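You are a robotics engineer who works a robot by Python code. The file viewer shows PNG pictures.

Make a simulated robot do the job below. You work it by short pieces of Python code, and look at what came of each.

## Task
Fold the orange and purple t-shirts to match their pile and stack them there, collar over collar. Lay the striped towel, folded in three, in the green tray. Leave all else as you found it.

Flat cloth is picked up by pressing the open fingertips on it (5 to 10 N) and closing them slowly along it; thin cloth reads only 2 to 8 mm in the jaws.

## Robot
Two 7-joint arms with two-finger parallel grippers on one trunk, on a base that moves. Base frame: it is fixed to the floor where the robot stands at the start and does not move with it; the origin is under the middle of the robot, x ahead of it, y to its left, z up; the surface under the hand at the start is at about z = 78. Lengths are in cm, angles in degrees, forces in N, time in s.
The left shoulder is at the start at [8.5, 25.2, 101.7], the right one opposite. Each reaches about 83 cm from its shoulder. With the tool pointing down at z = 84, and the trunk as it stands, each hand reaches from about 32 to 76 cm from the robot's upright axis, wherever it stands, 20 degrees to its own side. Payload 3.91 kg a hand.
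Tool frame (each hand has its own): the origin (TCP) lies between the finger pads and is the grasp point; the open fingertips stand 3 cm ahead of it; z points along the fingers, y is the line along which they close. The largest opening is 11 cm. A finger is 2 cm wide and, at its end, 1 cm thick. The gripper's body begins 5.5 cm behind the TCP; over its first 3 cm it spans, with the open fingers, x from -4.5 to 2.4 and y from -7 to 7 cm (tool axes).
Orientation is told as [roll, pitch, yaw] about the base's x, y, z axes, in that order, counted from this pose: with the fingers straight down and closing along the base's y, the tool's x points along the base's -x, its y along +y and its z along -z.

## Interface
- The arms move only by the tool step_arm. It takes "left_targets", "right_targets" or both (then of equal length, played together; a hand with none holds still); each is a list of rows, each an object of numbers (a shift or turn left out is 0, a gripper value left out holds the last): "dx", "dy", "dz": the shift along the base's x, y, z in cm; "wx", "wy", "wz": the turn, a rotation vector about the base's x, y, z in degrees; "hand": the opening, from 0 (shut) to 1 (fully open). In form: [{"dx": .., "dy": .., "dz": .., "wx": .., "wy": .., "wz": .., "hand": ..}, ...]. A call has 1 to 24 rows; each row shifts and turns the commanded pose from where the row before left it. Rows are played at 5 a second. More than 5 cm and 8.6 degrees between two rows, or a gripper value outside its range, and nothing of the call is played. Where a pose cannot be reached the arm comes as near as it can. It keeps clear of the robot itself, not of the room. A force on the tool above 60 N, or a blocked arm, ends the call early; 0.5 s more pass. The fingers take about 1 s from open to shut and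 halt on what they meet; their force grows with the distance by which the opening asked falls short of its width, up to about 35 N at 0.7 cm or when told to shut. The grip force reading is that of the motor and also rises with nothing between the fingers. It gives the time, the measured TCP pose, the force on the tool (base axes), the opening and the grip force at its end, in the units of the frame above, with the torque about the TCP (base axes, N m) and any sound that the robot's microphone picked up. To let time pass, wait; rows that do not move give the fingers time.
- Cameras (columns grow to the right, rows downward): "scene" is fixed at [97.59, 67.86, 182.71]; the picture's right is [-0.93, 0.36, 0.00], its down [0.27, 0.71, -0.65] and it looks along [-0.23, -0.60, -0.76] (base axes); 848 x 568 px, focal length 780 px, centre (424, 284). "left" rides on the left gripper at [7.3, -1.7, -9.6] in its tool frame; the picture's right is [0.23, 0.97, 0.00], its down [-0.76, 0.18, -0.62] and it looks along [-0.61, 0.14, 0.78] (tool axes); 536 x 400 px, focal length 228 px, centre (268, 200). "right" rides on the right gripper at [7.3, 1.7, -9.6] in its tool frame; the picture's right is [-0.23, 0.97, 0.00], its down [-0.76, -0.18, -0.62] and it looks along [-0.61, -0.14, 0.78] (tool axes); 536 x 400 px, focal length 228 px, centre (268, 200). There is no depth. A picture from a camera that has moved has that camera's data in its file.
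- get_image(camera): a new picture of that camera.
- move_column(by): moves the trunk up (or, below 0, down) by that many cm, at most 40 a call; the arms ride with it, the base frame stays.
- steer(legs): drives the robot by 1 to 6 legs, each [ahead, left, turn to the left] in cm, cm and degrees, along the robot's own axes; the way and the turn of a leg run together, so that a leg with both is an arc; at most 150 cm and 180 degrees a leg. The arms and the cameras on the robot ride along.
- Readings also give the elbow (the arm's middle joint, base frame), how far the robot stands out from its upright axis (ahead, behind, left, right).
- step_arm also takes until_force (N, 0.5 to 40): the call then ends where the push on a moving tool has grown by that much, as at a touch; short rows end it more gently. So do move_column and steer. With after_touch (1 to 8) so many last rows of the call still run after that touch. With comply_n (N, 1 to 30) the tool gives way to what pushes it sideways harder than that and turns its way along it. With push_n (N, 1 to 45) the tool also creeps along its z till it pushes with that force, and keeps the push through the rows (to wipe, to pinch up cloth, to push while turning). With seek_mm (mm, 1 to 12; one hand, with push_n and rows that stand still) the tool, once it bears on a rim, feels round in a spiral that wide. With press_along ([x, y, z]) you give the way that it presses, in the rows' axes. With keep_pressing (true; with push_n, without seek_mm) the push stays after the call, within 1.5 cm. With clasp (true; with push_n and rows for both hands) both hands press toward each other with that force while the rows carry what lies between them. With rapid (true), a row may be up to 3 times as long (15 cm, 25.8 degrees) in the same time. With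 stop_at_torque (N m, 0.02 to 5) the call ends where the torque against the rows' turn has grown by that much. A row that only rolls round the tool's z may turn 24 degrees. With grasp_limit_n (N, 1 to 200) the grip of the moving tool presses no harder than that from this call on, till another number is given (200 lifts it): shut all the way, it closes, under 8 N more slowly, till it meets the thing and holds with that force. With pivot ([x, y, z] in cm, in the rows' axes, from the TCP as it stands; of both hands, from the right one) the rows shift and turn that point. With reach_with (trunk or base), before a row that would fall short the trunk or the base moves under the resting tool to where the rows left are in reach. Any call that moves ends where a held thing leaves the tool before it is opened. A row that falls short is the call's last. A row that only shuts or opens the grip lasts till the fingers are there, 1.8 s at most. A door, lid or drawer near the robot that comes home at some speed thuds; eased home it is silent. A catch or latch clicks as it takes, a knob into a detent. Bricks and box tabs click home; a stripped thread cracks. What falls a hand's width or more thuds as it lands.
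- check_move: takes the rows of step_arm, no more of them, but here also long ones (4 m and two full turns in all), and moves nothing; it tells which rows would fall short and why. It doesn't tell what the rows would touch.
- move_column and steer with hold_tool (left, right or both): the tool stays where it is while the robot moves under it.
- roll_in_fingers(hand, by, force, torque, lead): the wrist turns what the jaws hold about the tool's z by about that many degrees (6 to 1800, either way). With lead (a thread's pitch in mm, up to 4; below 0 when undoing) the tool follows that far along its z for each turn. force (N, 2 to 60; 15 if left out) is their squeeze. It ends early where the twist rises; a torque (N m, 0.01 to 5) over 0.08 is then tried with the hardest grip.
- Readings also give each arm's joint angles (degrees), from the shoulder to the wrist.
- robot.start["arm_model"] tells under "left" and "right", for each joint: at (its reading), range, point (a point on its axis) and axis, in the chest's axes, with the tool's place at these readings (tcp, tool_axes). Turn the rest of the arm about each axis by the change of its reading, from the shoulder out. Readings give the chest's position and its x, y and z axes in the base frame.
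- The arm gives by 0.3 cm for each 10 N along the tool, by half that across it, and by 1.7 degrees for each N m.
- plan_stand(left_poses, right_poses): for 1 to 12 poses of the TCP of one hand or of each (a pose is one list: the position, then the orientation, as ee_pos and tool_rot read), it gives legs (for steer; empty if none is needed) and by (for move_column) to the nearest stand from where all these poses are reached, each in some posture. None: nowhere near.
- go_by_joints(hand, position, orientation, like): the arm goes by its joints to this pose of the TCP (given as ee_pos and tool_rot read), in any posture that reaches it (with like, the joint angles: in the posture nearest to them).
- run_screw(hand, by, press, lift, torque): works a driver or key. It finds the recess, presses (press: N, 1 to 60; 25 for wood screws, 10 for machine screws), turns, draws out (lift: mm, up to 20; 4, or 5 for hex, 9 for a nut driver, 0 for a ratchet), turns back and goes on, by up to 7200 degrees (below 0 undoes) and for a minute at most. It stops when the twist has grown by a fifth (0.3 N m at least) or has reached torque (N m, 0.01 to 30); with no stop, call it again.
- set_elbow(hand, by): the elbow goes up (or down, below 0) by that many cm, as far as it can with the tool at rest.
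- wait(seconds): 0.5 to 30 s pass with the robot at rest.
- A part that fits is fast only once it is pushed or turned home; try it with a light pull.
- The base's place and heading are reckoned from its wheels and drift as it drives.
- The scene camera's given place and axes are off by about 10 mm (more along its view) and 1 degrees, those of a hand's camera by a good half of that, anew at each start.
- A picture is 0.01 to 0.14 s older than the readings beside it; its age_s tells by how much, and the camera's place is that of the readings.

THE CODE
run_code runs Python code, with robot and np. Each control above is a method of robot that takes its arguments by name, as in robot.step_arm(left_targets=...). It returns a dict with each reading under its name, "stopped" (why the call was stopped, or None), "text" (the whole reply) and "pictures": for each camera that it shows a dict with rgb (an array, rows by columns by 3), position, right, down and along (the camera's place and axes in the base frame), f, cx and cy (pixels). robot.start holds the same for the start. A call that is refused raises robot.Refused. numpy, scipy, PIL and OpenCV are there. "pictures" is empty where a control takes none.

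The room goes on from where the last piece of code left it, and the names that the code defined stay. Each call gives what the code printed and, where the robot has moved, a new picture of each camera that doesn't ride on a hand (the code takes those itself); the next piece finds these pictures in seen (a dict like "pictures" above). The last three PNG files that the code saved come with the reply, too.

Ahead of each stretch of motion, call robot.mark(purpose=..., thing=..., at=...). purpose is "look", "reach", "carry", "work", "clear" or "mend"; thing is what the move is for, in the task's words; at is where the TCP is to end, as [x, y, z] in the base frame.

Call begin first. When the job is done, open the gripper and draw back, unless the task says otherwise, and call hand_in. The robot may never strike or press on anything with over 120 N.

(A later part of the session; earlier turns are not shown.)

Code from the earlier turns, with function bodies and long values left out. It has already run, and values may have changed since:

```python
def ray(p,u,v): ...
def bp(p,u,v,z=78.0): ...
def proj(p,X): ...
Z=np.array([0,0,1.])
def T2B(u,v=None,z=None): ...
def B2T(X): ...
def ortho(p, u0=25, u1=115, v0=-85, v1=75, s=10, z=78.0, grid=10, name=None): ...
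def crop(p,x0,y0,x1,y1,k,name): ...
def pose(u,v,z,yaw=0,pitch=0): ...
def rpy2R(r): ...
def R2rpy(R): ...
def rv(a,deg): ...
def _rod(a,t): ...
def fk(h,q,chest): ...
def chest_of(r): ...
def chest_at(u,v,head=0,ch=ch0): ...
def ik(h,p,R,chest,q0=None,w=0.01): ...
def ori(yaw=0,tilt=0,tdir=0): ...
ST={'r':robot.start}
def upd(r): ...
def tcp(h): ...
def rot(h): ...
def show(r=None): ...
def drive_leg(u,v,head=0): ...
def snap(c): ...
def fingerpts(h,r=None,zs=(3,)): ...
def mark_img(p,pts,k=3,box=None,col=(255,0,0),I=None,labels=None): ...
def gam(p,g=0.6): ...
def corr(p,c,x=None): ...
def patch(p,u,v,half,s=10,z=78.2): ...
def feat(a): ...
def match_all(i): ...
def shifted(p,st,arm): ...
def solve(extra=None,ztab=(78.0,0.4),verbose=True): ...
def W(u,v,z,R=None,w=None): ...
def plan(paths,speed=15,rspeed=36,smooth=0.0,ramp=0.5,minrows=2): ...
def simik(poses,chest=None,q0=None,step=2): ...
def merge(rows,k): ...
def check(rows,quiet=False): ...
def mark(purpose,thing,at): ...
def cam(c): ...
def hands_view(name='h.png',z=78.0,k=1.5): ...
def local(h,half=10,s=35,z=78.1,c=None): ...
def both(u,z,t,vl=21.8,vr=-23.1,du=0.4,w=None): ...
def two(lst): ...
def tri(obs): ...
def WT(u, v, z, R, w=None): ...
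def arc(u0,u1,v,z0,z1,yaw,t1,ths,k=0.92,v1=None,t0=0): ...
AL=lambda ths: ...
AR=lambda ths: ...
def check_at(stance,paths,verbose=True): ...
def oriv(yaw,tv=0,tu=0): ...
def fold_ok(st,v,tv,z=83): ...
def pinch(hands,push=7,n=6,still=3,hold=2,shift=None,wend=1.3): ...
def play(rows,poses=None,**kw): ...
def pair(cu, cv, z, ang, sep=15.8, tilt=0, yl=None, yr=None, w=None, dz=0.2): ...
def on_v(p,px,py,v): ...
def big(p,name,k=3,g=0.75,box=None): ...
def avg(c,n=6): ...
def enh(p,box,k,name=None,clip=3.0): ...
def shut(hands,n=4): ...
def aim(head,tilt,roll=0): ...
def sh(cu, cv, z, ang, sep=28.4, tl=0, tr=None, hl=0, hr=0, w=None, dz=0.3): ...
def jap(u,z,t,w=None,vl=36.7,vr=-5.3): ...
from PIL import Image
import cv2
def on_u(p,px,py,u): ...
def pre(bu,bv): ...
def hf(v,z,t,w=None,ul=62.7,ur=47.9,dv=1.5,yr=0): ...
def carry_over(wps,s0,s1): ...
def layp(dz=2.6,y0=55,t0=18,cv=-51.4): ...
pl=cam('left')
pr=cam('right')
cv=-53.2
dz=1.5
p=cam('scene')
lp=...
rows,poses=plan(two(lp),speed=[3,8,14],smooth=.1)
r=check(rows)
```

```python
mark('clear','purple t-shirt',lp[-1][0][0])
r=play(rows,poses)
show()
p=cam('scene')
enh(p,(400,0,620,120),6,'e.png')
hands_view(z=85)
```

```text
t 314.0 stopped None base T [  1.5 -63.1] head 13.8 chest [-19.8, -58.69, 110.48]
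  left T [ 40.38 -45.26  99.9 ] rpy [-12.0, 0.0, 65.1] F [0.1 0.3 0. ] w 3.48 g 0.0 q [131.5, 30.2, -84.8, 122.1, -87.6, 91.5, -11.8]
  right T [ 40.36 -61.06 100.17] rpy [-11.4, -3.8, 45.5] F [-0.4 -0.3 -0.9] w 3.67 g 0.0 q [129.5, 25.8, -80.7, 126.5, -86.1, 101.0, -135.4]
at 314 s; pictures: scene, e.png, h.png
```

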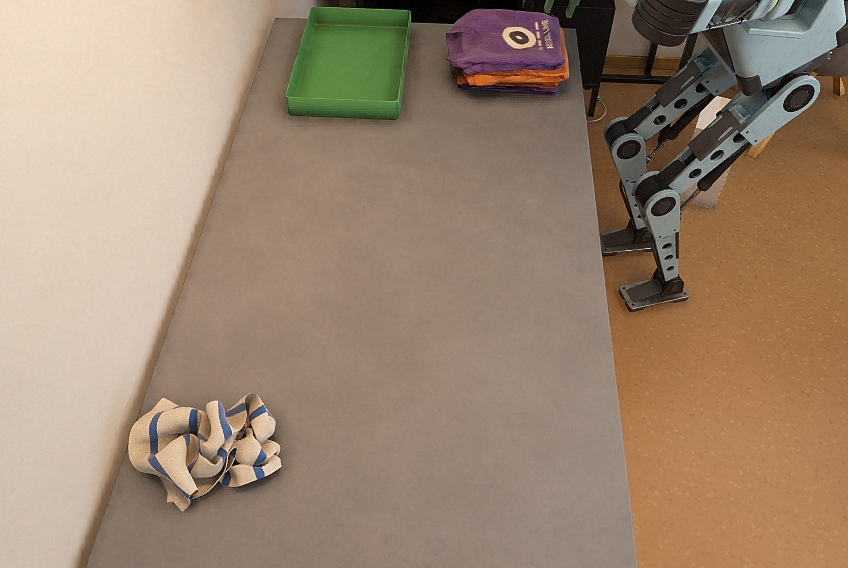

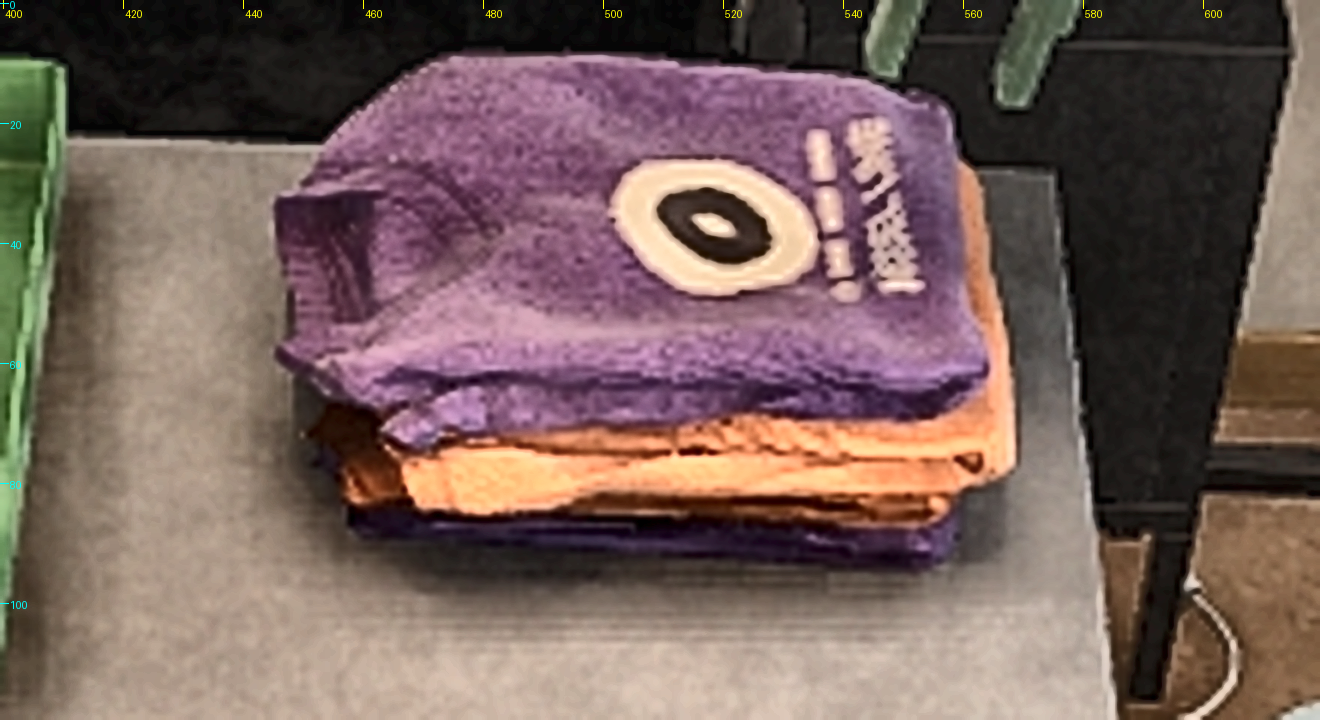

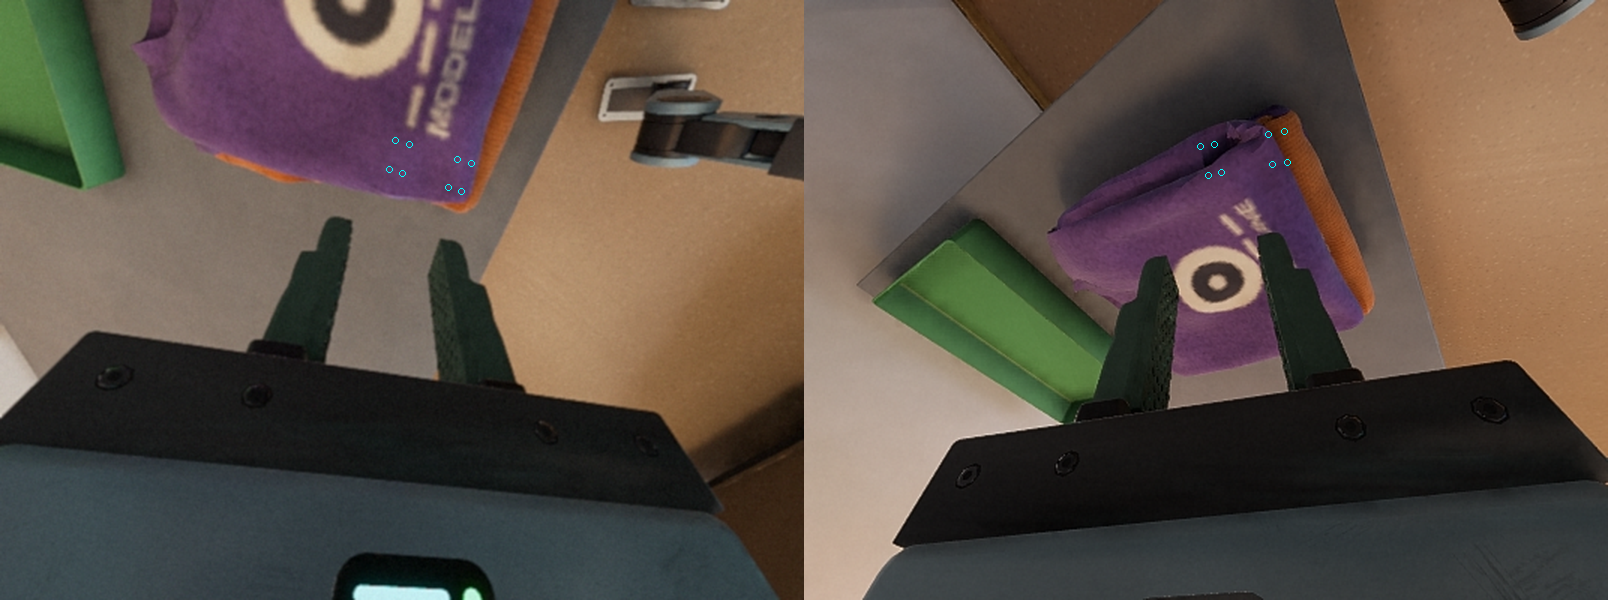

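```python
ims=[cam('scene') for _ in range(8)]
p=dict(ims[0]); p['rgb']=np.mean([i['rgb'].astype(float) for i in ims],0).round().astype(np.uint8)
PT=p
enh(p,(115,380,295,525),7,'e.png')
ortho(p,80,112,32,64,30,80,1,'o.png')
```

```text
at 314 s; pictures: e.png, o.png
```

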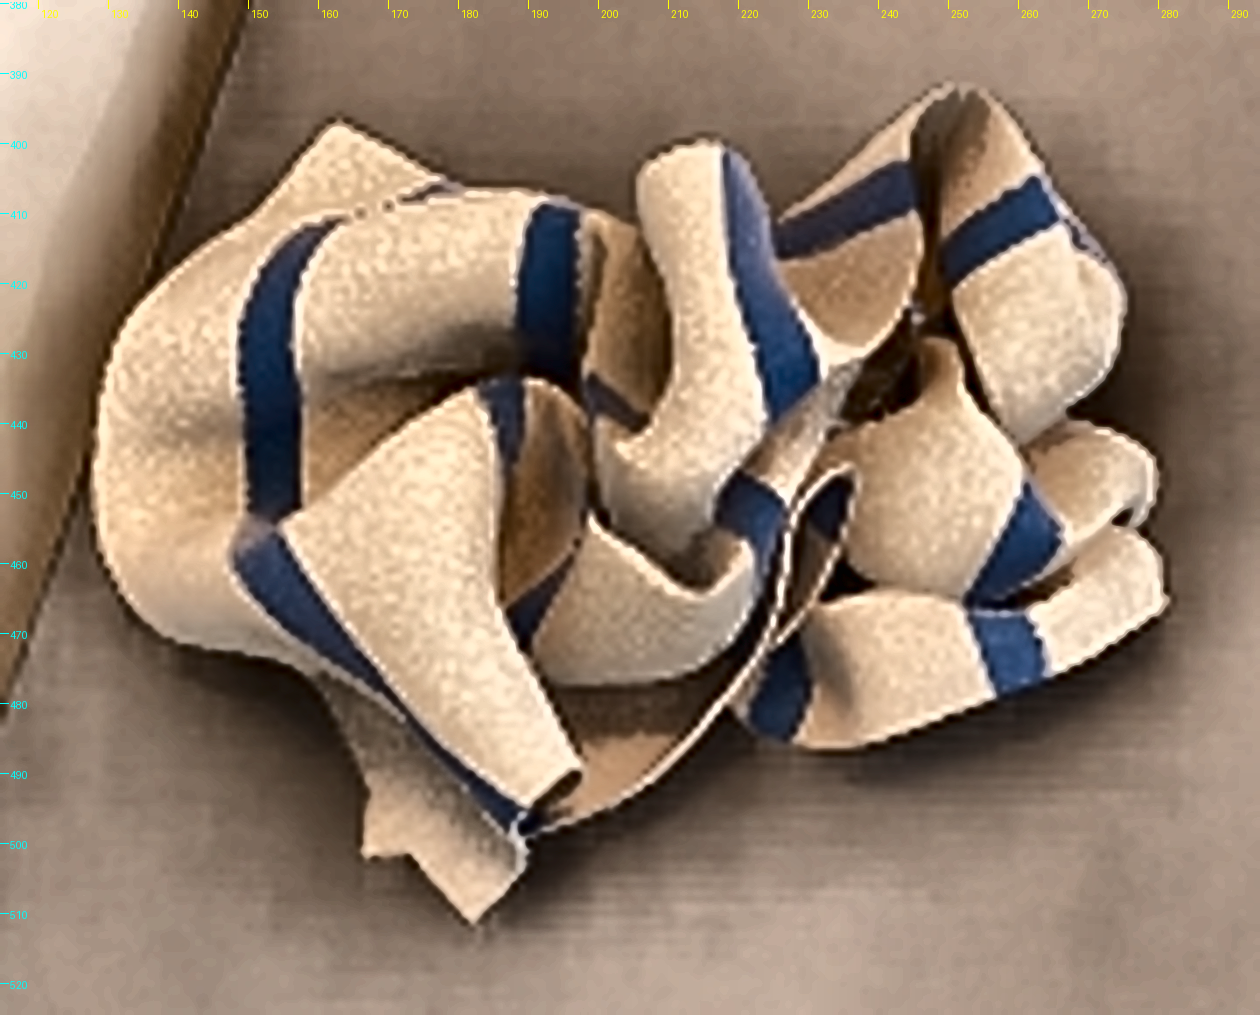

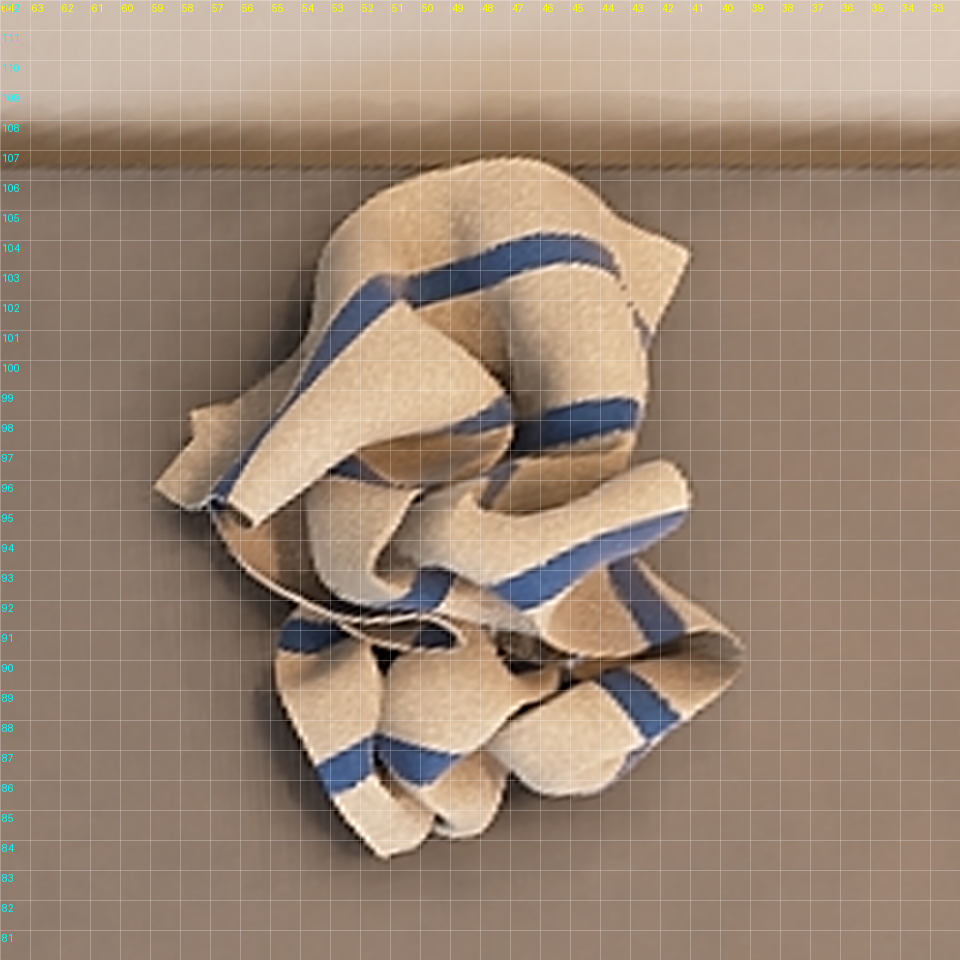

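```python
def stand_for(L=None,R_=None):
    kw={}
    if L: kw['left_poses']=[[*map(float,w[0]),*map(float,R2rpy(w[1]))] for w in L]
    if R_: kw['right_poses']=[[*map(float,w[0]),*map(float,R2rpy(w[1]))] for w in R_]
    return robot.plan_stand(**kw)
for t in (35,50,62):
    for u in (92,98,104):
        ok=check_at((13.5,35,0),{'left':[WT(70,56,95,ori(30,t*.6,0)),WT(u,56,79,ori(0,t,0))]},verbose=True)
```

```text
(13.5, 35, 0) every row is in reach
(13.5, 35, 0) left hand would fall short: row 2 (row 2: the arm is stretched; short by 2.2 cm and 2.0 degrees; the last pose is in reach with the trunk moved by -10.0 cm; with reach_with the robot looks for a place from which the rows are in reach)
(13.5, 35, 0) left hand would fall short: row 2 (row 2: the arm is stretched; short by 8.9 cm and 8.0 degrees; no clear posture reaches the last pose from here; it does with the base 10.0 cm ahead and 0.0 to the left and the trunk moved by -15.0; with reach_with the robot looks for a place from which the rows are in reach)
(13.5, 35, 0) every row is in reach
(13.5, 35, 0) every row is in reach
(13.5, 35, 0) left hand would fall short: row 2 (row 2: the arm is stretched; short by 5.0 cm and 4.0 degrees; the last pose is in reach with the trunk moved by -15.0 cm; with reach_with the robot looks for a place from which the rows are in reach)
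(13.5, 35, 0) every row is in reach
(13.5, 35, 0) every row is in reach
(13.5, 35, 0) left hand would fall short: row 2 (row 2: the arm is stretched; short by 3.2 cm and 3.0 degrees; the last pose is in reach with the trunk moved by -10.0 cm; with reach_with the robot looks for a place from which the rows are in reach)
at 314 s; pictures: scene
```

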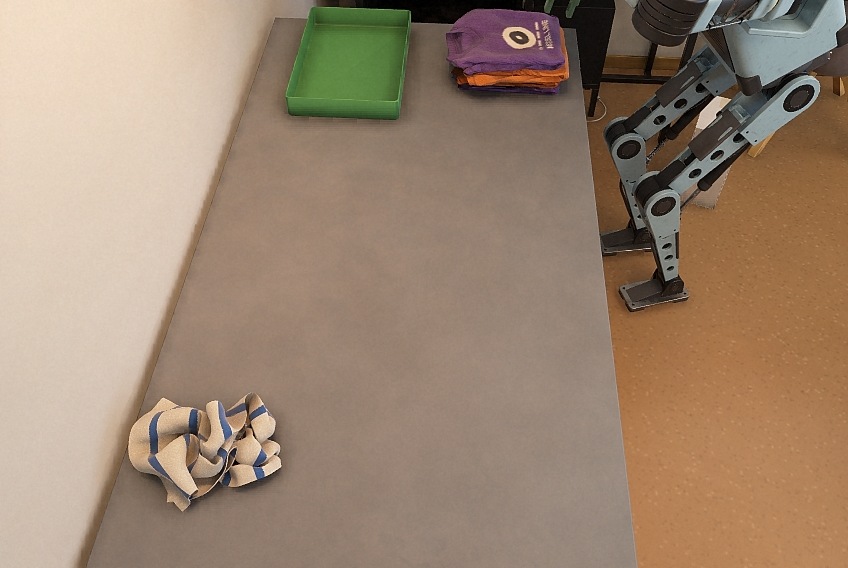

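```python
enh(p,(580,0,848,320),3,'e.png',2.0)
b=np.array([1.5,-63.1]); hd=np.radians(13.8); ex=np.array([np.cos(hd),np.sin(hd)]); ey=np.array([-np.sin(hd),np.cos(hd)])
def on_lat(px,py,lat):
    o=B2T(np.array(p['position'])); d=np.array(p['along'])+np.array(p['right'])*(px-p['cx'])/p['f']+np.array(p['down'])*(py-p['cy'])/p['f']
    e=B2T(np.array(p['position'])+d)-o
    s=(lat-(o[:2]-b)@ey)/(e[:2]@ey); X=o+s*e
    return np.round([(X[:2]-b)@ex,X[2]],1)
print('foot',[(B2T(bp(p,*px,0))[:2]-b)@np.array([ex,ey]).T for px in [(630,310),(688,297),(620,288)]])
for n,px in dict(hip=(800,93),knee=(662,205),kneefront=(637,190),pelv=(740,92),pelv2=(718,20),pelv3=(700,30)).items():
    print(n,[on_lat(*px,l) for l in (0,10,16,20)])
```

```text
foot [array([10.06164563, 15.4661519 ]), array([-8.89915446, 13.7638883 ]), array([10.12188364,  6.7730078 ])]
hip [array([-28. ,  61.6]), array([-19.6,  69.9]), array([-14.5,  74.8]), array([-11.1,  78.1])]
knee [array([ 0.6, 26.9]), array([ 7.1, 37.5]), array([11. , 43.9]), array([13.6, 48.1])]
kneefront [array([ 9.7, 34.2]), array([15.6, 44.3]), array([19.1, 50.3]), array([21.5, 54.4])]
pelv [array([-10.8,  64.1]), array([-3.6, 72.2]), array([ 0.8, 77. ]), array([ 3.7, 80.2])]
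pelv2 [array([ 1.5, 85.4]), array([ 8., 92.]), array([11.8, 95.9]), array([14.4, 98.6])]
pelv3 [array([ 5.3, 83.2]), array([11.4, 90. ]), array([15.2, 94. ]), array([17.6, 96.7])]
at 314 s; pictures: e.png
```

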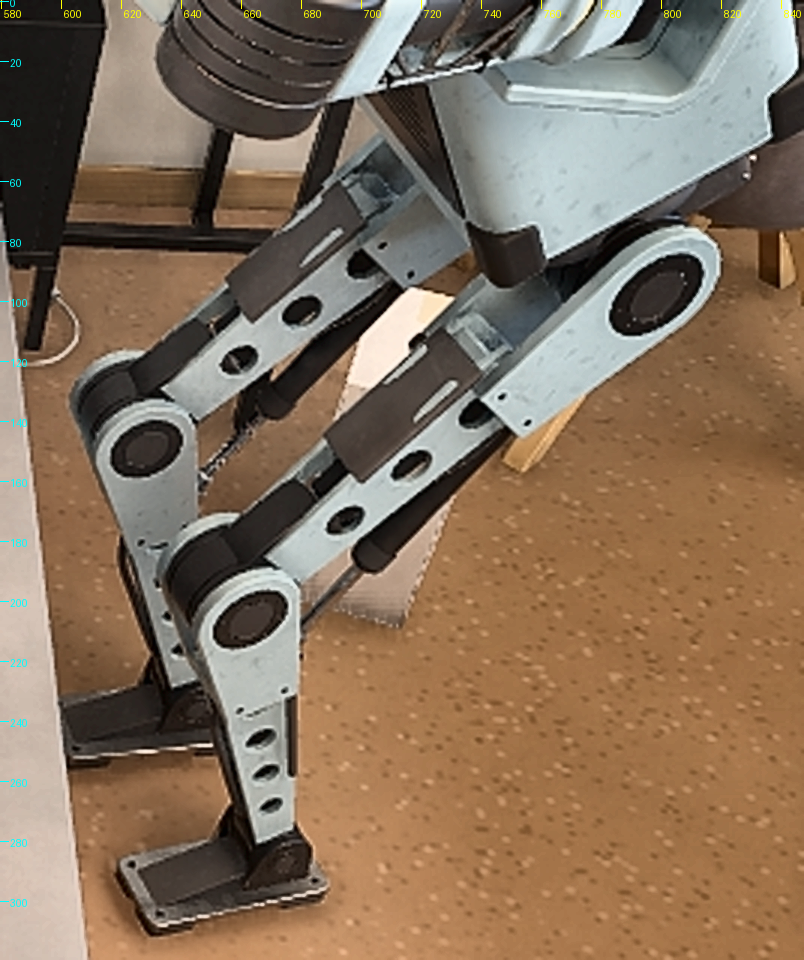

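```python
r=ST['r']; b=r['robot x, y, heading']; Rz=rv(Z,-b[2])
chN=(Rz@(np.array(r['chest position'])-[b[0],b[1],0]),Rz@np.array(r['chest axes']).T)
print(chN[0].round(1),np.degrees(np.arcsin(-chN[1][2,0])).round(1))
qL=np.array(r['left_joint angles']); qR=np.array(r['right_joint angles'])
def reach(h,w,st,ch=chN,q0=None):
    c=chest_at(*st,ch=ch)
    best=None
    for q in ([q0] if q0 is not None else [])+[[120,20,-90,50,-90,60,s] for s in (-120,-40,60,130)]:
        a=ik(h,w[0],w[1],c,q)
        if best is None or a[1]+a[2]<best[1]+best[2]-.05: best=a
    return best
for st in [(13.5,40,0),(15,38,12),(17,38,15),(19,38,15),(17,42,10),(20,40,10)]:
    out=[]
    for t in (35,42,50):
        a=reach('right',WT(103,42,78.7,aim(20,t,180)),st); c=reach('left',WT(96.5,57,78.5,aim(0,t,180)),st)
        out.append((t,round(a[1],1),round(c[1],1)))
    print(st,out,a[0].round(0),c[0].round(0))
```

```text
[  5.4   0.3 110.5] 30.1
(13.5, 40, 0) [(35, np.float64(9.3), np.float64(0.7)), (42, np.float64(8.1), np.float64(0.0)), (50, np.float64(7.0), np.float64(0.0))] [ 106.  -12.  -93.   10. -100.   23.    9.] [ 110.   11. -106.   41. -128.   33.   61.]
(15, 38, 12) [(35, np.float64(4.0), np.float64(3.9)), (42, np.float64(2.6), np.float64(2.5)), (50, np.float64(1.3), np.float64(1.2))] [105.  -3. -93.   9. -98.  25.  10.] [ 105.  -14.  -97.    9. -108.   26.   24.]
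(17, 38, 15) [(35, np.float64(1.3), np.float64(3.3)), (42, np.float64(0.0), np.float64(2.0)), (50, np.float64(0.0), np.float64(0.7))] [ 109.   13. -105.   38. -118.   27.   45.] [ 105.  -16. -100.   10. -107.   26.   26.]
(19, 38, 15) [(35, np.float64(0.0), np.float64(1.7)), (42, np.float64(0.0), np.float64(0.3)), (50, np.float64(0.0), np.float64(0.0))] [ 110.   18. -104.   49. -129.   31.   56.] [ 109.   -6. -108.   33. -121.   30.   52.]
(17, 42, 10) [(35, np.float64(2.1), np.float64(1.9)), (42, np.float64(0.7), np.float64(0.5)), (50, np.float64(0.1), np.float64(0.0))] [ 108.    7. -103.   29. -107.   25.   30.] [ 109.   -6. -109.   31. -122.   31.   55.]
(20, 40, 10) [(35, np.float64(0.3), np.float64(0.0)), (42, np.float64(0.0), np.float64(0.0)), (50, np.float64(0.0), np.float64(0.0))] [ 110.   12. -105.   45. -125.   29.   52.] [ 110.    6. -105.   52. -137.   38.   68.]
at 314 s; pictures: none, as the robot has not moved
```

```python
mark('reach','striped towel',T2B(94.5,57,81))
leg=drive_leg(16.5,37.5,12); print(leg)
r=upd(robot.steer(legs=[leg]))
print([l for l in r['text'].split('\n') if not l.startswith(('left_','right_'))])
show()
p=cam('scene')
hands_view(z=79)
```

```text
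[37.04863228783319, 94.74377645883969, -1.799999999999999]
['t: 322.8', 'trunk travel left (down, up): [-35.9, 15.5]', 'robot x, y, heading: [30.38, 29.77, -12.4]', 'stands out: [47.0, 30.0, 46.0, 43.0]', 'chest position: [35.68, 28.55, 110.48]', 'chest axes: [[0.8452, -0.184, -0.5018], [0.2127, 0.9771, 0.0], [0.4903, -0.1068, 0.865]]']
t 322.8 stopped None base T [15.  39.8] head 12.5 chest [35.68, 28.55, 110.48]
  left T [54.35 56.37 99.9 ] rpy [-12.0, 0.0, 63.7] F [0.2 0.3 0. ] w 3.48 g 0.0 q [131.5, 30.2, -84.8, 122.2, -87.7, 91.5, -11.7]
  right T [ 53.92  40.62 100.16] rpy [-11.5, -3.8, 44.2] F [-0.7  0.  -0.9] w 3.67 g 0.1 q [129.5, 25.7, -80.8, 126.6, -86.1, 101.0, -135.4]
at 323 s; pictures: scene, h.png
```

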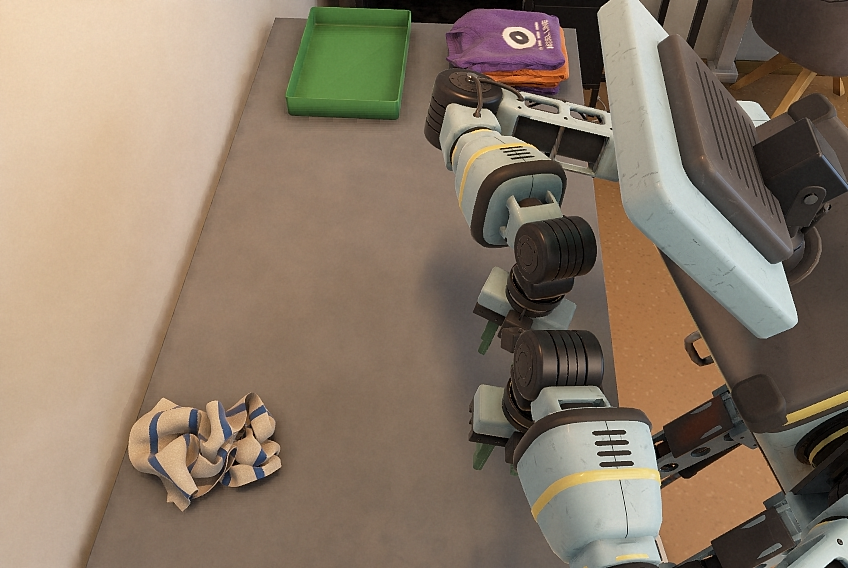

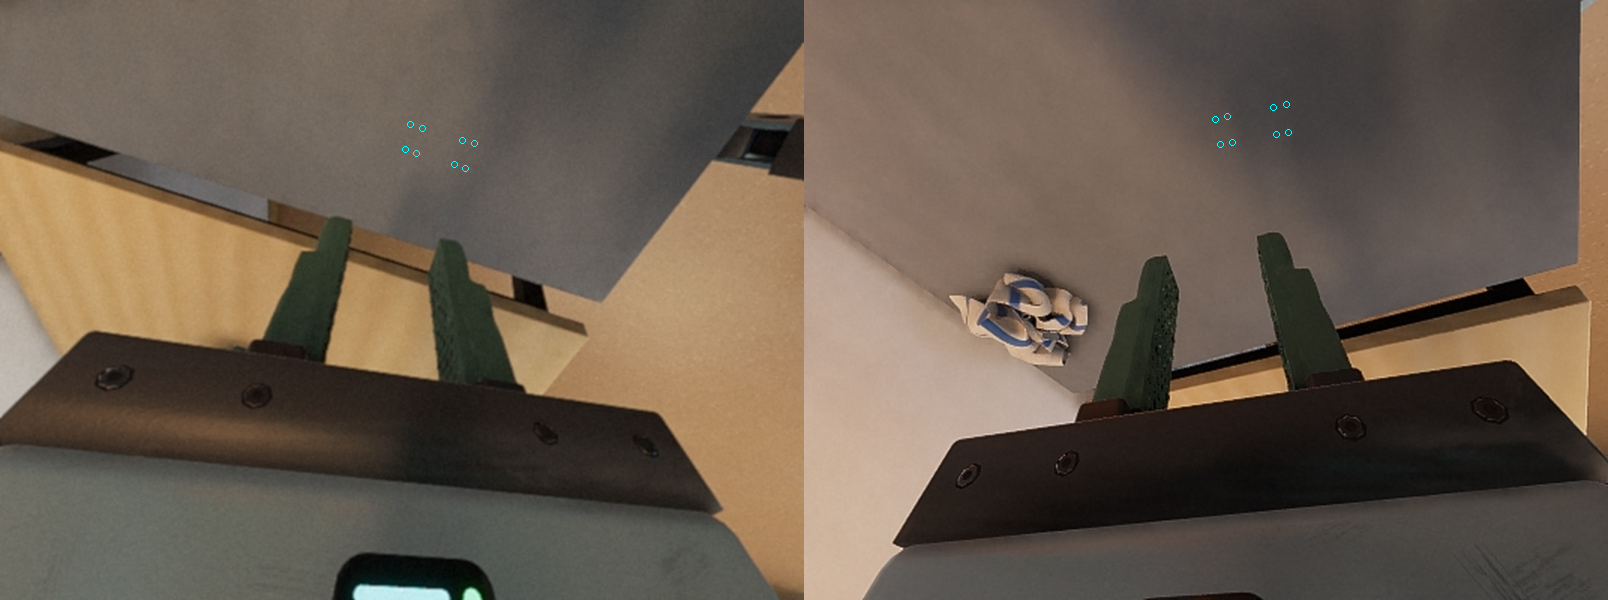

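```python
Rw=[WT(60,33,97,ori(20,12,5),3.8),WT(68,28,96,ori(-40,18,10),4),WT(78,29,95,ori(-100,26,15),4.2),WT(90,35,92,ori(-160,38,20),4.4)]
Lw=[WT(62,59,97,ori(110,14,0),3.8),WT(70,61,96,ori(135,20,0),4),WT(78,61,95,ori(160,27,0),4.2),WT(86,59,92,ori(180,36,0),4.4)]
rows,poses=plan({'left':Lw,'right':Rw},speed=18,rspeed=41,smooth=.3)
simik(poses)
r=check(rows)
if 'every row' in r['text']:
    r=play(rows,poses)
show()
p=cam('scene')
pl=cam('left'); pr=cam('right')
a=np.hstack([pl['rgb'],pr['rgb']]); a=cv2.resize(a,None,fx=1.7,fy=1.7,interpolation=cv2.INTER_CUBIC)
Image.fromarray(a).save('h2.png')
```

```text
left rows 31 end q [ 119.   12.  -87.   66. -118.   66.   46.] elbow [ 48.  77. 109.] bad []
right rows 31 end q [ 108.   36.  -71.   84. -125.   70.   40.] elbow [ 59.   6. 104.] bad []
check(k=2): every row is in reach
t 330.2 stopped None base T [15.  39.8] head 12.5 chest [35.75, 28.54, 110.5]
  left T [84.34 59.03 94.39] rpy [-0.1, 36.0, 155.2] F [-0.2  0.1  0.6] w 4.38 g 0.1 q [118.4, 11.9, -86.4, 65.8, -118.2, 66.0, 46.3]
  right T [88.33 34.39 94.34] rpy [0.1, 37.9, 175.2] F [-0.6 -0.7 -0.7] w 4.27 g 0.0 q [111.6, 36.6, -77.0, 84.0, -122.3, 67.8, 42.1]
at 330 s; pictures: scene, h2.png
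```

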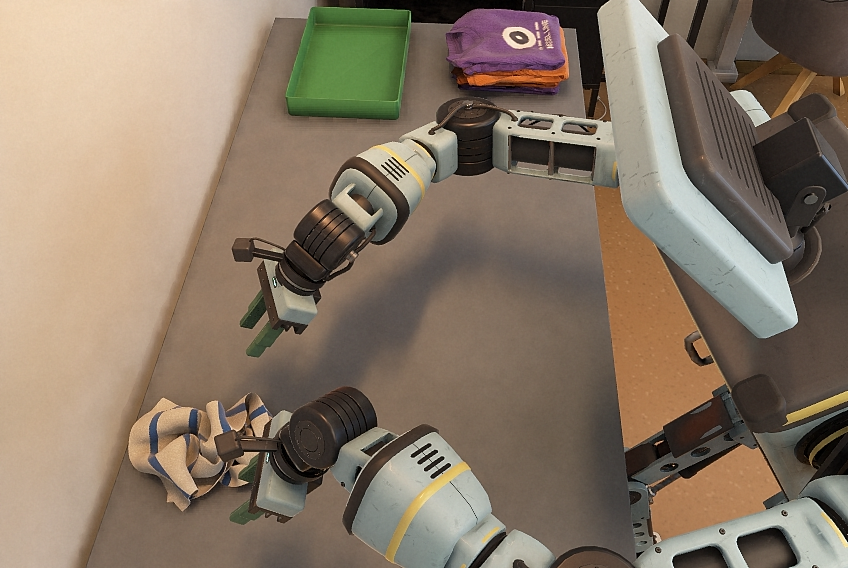

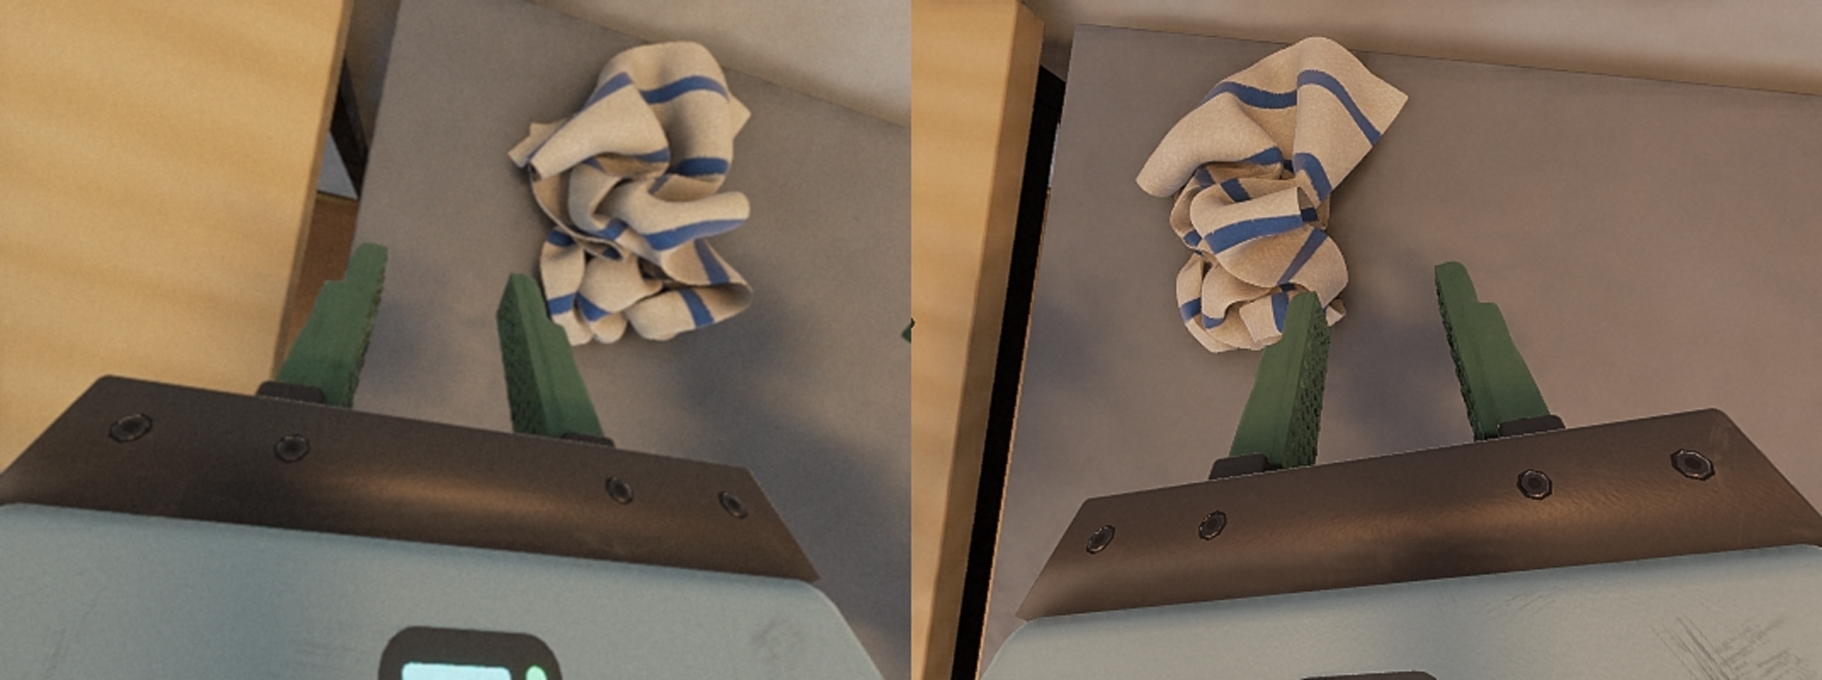

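```python
pl=avg('left'); pr=avg('right')
enh(pl,(280,10,460,215),5,'e.png',2.0)
enh(pr,(120,10,305,215),5,'e2.png',2.0)
PL0,PR0=pl,pr
```

```text
at 330 s; pictures: e.png, e2.png
```

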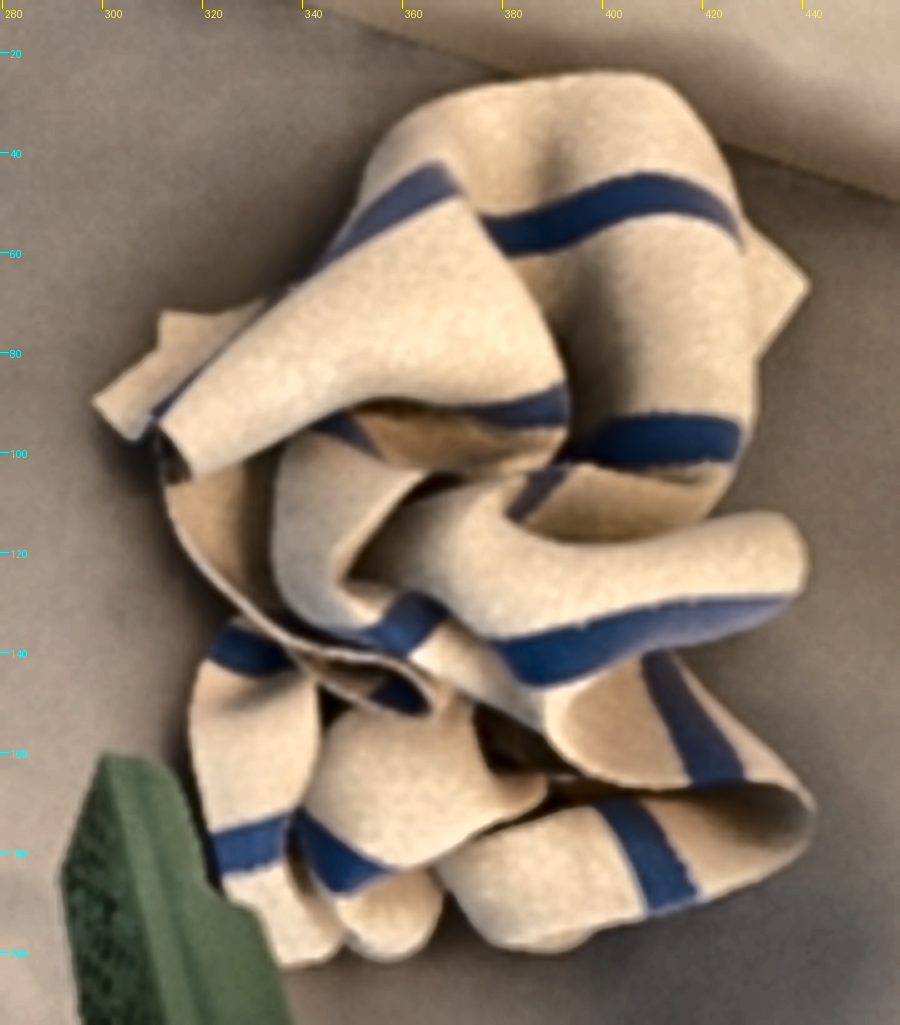

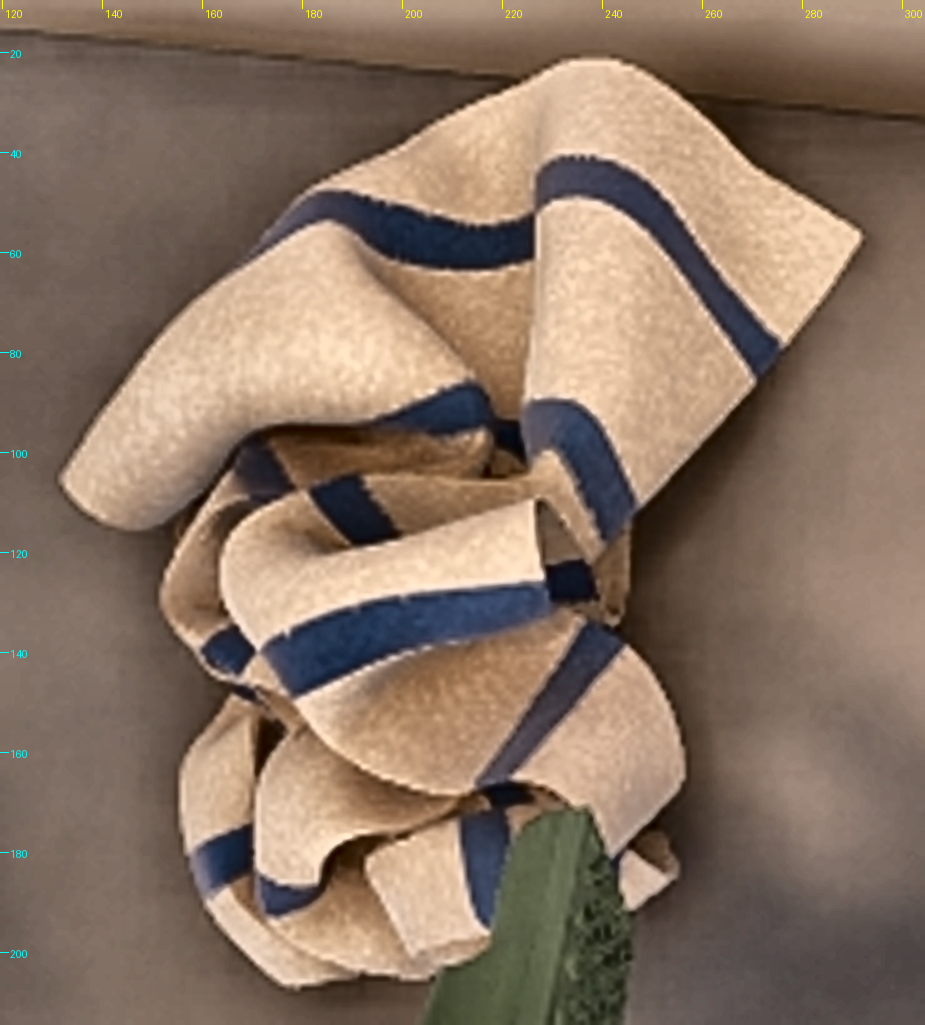

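```python
def T(*o):
    X,e=tri(list(o)); return X.round(1),e.round(2)
print('a',T((pl,441,66.5),(pr,292,57)),T((pr,292,57),(PT,163,397)))
print('c',T((pl,298,90),(PT,182,511)))
print('d',T((pl,312,71.5),(PT,166.5,501.5)))
print('c2',T((pl,307,97.5),(PT,189.5,502)))
print('stripe1 end L',T((pl,310,93),(PT,188,497)),T((pl,310,93),(pr,131.5,105.5)))
print('loop',T((pl,317,105),(PT,197,490)))
print('peak',T((pl,368,45),(pr,186,50)),T((pl,368,45),(PT,152,455)))
print('hump',T((pl,410,47),(pr,235,45)))
print('flap',T((pl,392,90),(pr,215,90)))
print('near-left',T((pl,336,202),(PT,281,465)))
print('fold top',T((pl,438,129),(PT,218,401)))
print('right loop',T((pl,442,173),(PT,251,392)))
for px in [(292,57),(275,79),(271,84),(246,111),(240,119)]: print(B2T(bp(pr,*px,78.5)).round(1))
```

```text
a (array([105. ,  36.9,  78.5]), array([0.36, 0.36])) (array([106.6,  37.6,  75. ]), array([0.84, 0.84]))
c (array([100.3,  53.9,  69.5]), array([0.85, 0.85]))
d (array([102.4,  53.1,  71.6]), array([1.1, 1.1]))
c2 (array([99.8, 52.1, 68.8]), array([0.87, 0.87]))
stripe1 end L (array([99.2, 52.6, 71.9]), array([0.92, 0.92])) (array([96. , 54.5, 81.6]), array([0.38, 0.38]))
loop (array([98.9, 50.3, 69.2]), array([0.79, 0.79]))
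peak (array([103.1,  48.8,  81.3]), array([0.47, 0.47])) (array([102.4,  49.9,  80.8]), array([1.13, 1.13]))
hump (array([104.5,  43.3,  80.7]), array([0.36, 0.36]))
flap (array([99.1, 44.7, 81. ]), array([0.43, 0.43]))
near-left (array([84.8, 46.9, 74.1]), array([1.13, 1.13]))
fold top (array([90. , 49.4, 93.8]), array([0.16, 0.16]))
right loop (array([87.6, 45.6, 90.6]), array([0.51, 0.51]))
[105.4  37.   78.5]
[102.6  38.6  78.5]
[102.   39.   78.5]
[98.4 41.6 78.5]
[97.3 42.2 78.5]
at 330 s; pictures: none, as the robot has not moved
```

```python
p=avg('scene')
I=mark_img(p,np.r_[fingerpts('left'),fingerpts('right')],k=4,box=(200,270,340,540))
(I if hasattr(I,'save') else Image.fromarray(I)).save('m.png')
print('a by scene',B2T(bp(PT,163,397,78.5)).round(1),'c',B2T(bp(PT,182,511,79)).round(1),B2T(bp(pl,298,90,79)).round(1))
for px in [(235,0),(210,145)]: print('left end',B2T(bp(pl,*px,78.2)).round(1))
for px in [(96,15),(530,56)]: print('far edge',B2T(bp(pr,*px,78.2)).round(1))
for px in [(88,565),(160,365),(275,19)]: print('far edge scene',B2T(bp(p,*px,78.2)).round(1))
```

```text
a by scene [104.1  40.1  78.5] c [96.1 58.4 79. ] [96.8 55.3 79. ]
left end [105.3  64.4  78.2]
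left end [88.5 64.4 78.2]
far edge [109.2  65.   78.2]
far edge [107.7  11.9  78.2]
far edge scene [106.9  66.4  78.2]
far edge scene [106.4  34.   78.2]
far edge scene [107.1 -68.3  78.2]
at 330 s; pictures: m.png
```

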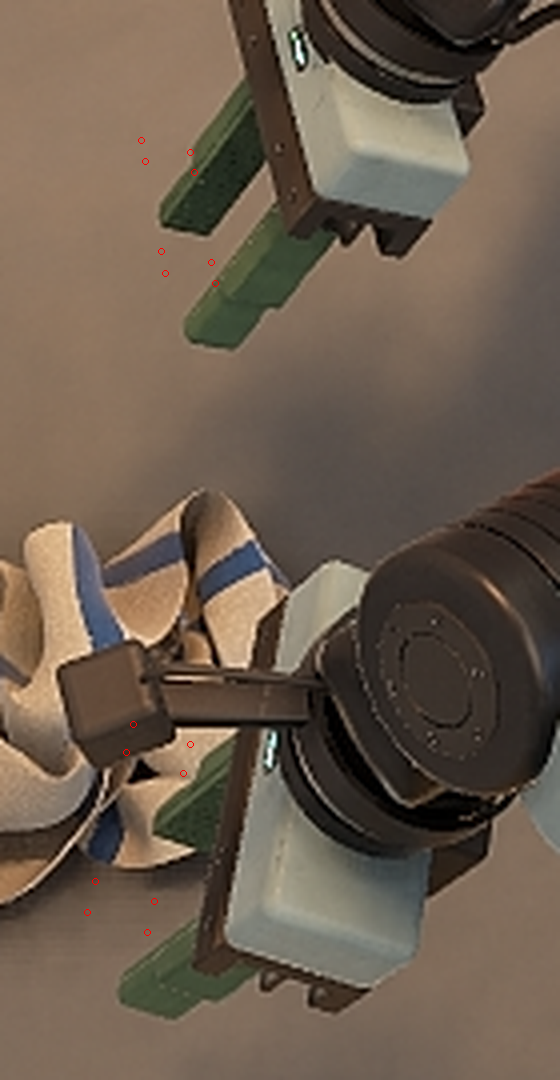

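```python
SO=np.array([1.1,-3.1,0.])
def scn(n=1):
    q=dict(avg('scene',n) if n>1 else cam('scene')); q['position']=np.array(q['position'])+T2B(*SO); return q
p=scn(4)
I=mark_img(p,np.r_[fingerpts('left'),fingerpts('right')],k=4,box=(200,270,340,540)); I.save('m.png')
for st in [(20,34,12.5),(21.5,33.5,12.5),(23,33,12.5)]:
    for t in (36,42,48):
        ok=check_at(st,{'left':[WT(93,55,88,aim(0,t,180)),WT(98.3,55.5,78.8,aim(0,t,180))],'right':[WT(98,34,88,aim(20,t,180)),WT(105.4,38.9,78.9,aim(20,t,180))]},verbose=False)
        print(st,t,ok)
```

```text
(20, 34, 12.5) 36 False
(20, 34, 12.5) 42 False
(20, 34, 12.5) 48 True
(21.5, 33.5, 12.5) 36 False
(21.5, 33.5, 12.5) 42 True
(21.5, 33.5, 12.5) 48 True
(23, 33, 12.5) 36 True
(23, 33, 12.5) 42 True
(23, 33, 12.5) 48 True
at 330 s; pictures: scene, m.png
```

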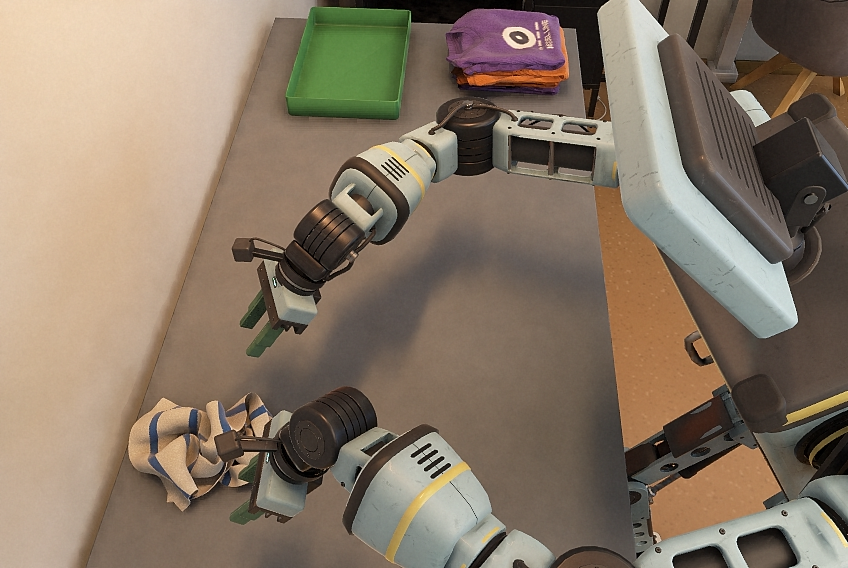

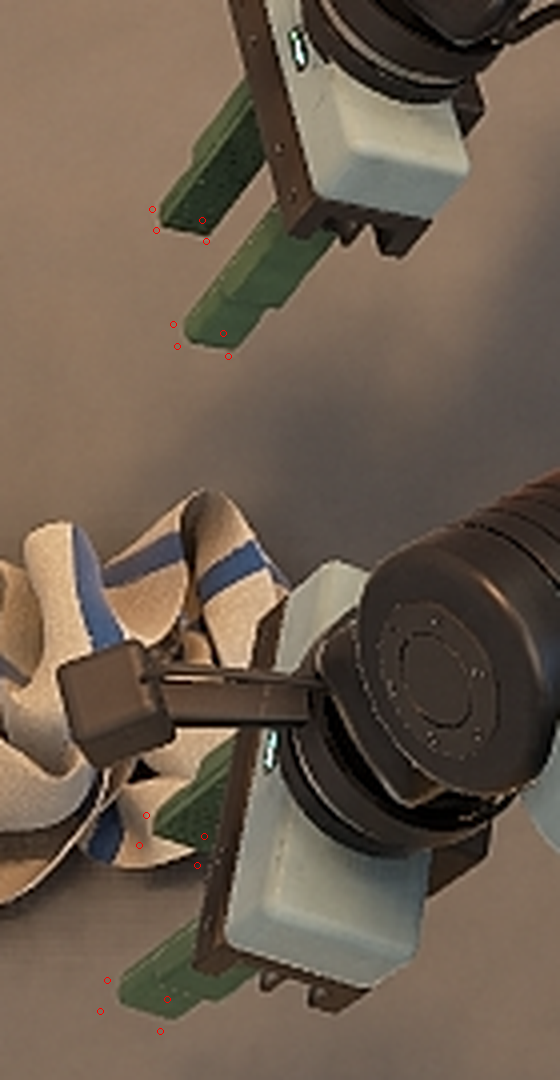

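```python
SO=np.array([0.85,-3.0,0.])
r=upd(robot.steer(legs=[drive_leg(22.3,33.5,12.5)]))
print([l for l in r['text'].split('\n') if not l.startswith(('left_','right_','chest'))])
show()
pl=avg('left',4); pr=avg('right',4); PL1,PR1=pl,pr
a=np.hstack([pl['rgb'],pr['rgb']]); a=cv2.resize(a,None,fx=1.7,fy=1.7,interpolation=cv2.INTER_CUBIC)
Image.fromarray(a).save('h2.png')
```

```text
['t: 331.9', 'trunk travel left (down, up): [-35.9, 15.5]', 'robot x, y, heading: [34.7, 20.2, -12.2]', 'stands out: [75.0, 30.0, 36.0, 50.0]']
t 331.9 stopped None base T [23.  32.9] head 12.7 chest [39.77, 19.69, 110.49]
  left T [91.68 52.72 94.39] rpy [-0.1, 36.0, 155.0] F [-0.   0.1  0.6] w 4.38 g 0.0 q [118.4, 12.0, -86.3, 66.0, -118.1, 66.0, 46.3]
  right T [95.67 28.05 94.28] rpy [0.1, 37.9, 175.2] F [-1.  -0.6 -1.2] w 4.27 g 0.1 q [111.6, 36.6, -77.0, 84.0, -122.3, 67.8, 42.1]
at 332 s; pictures: scene, h2.png
```

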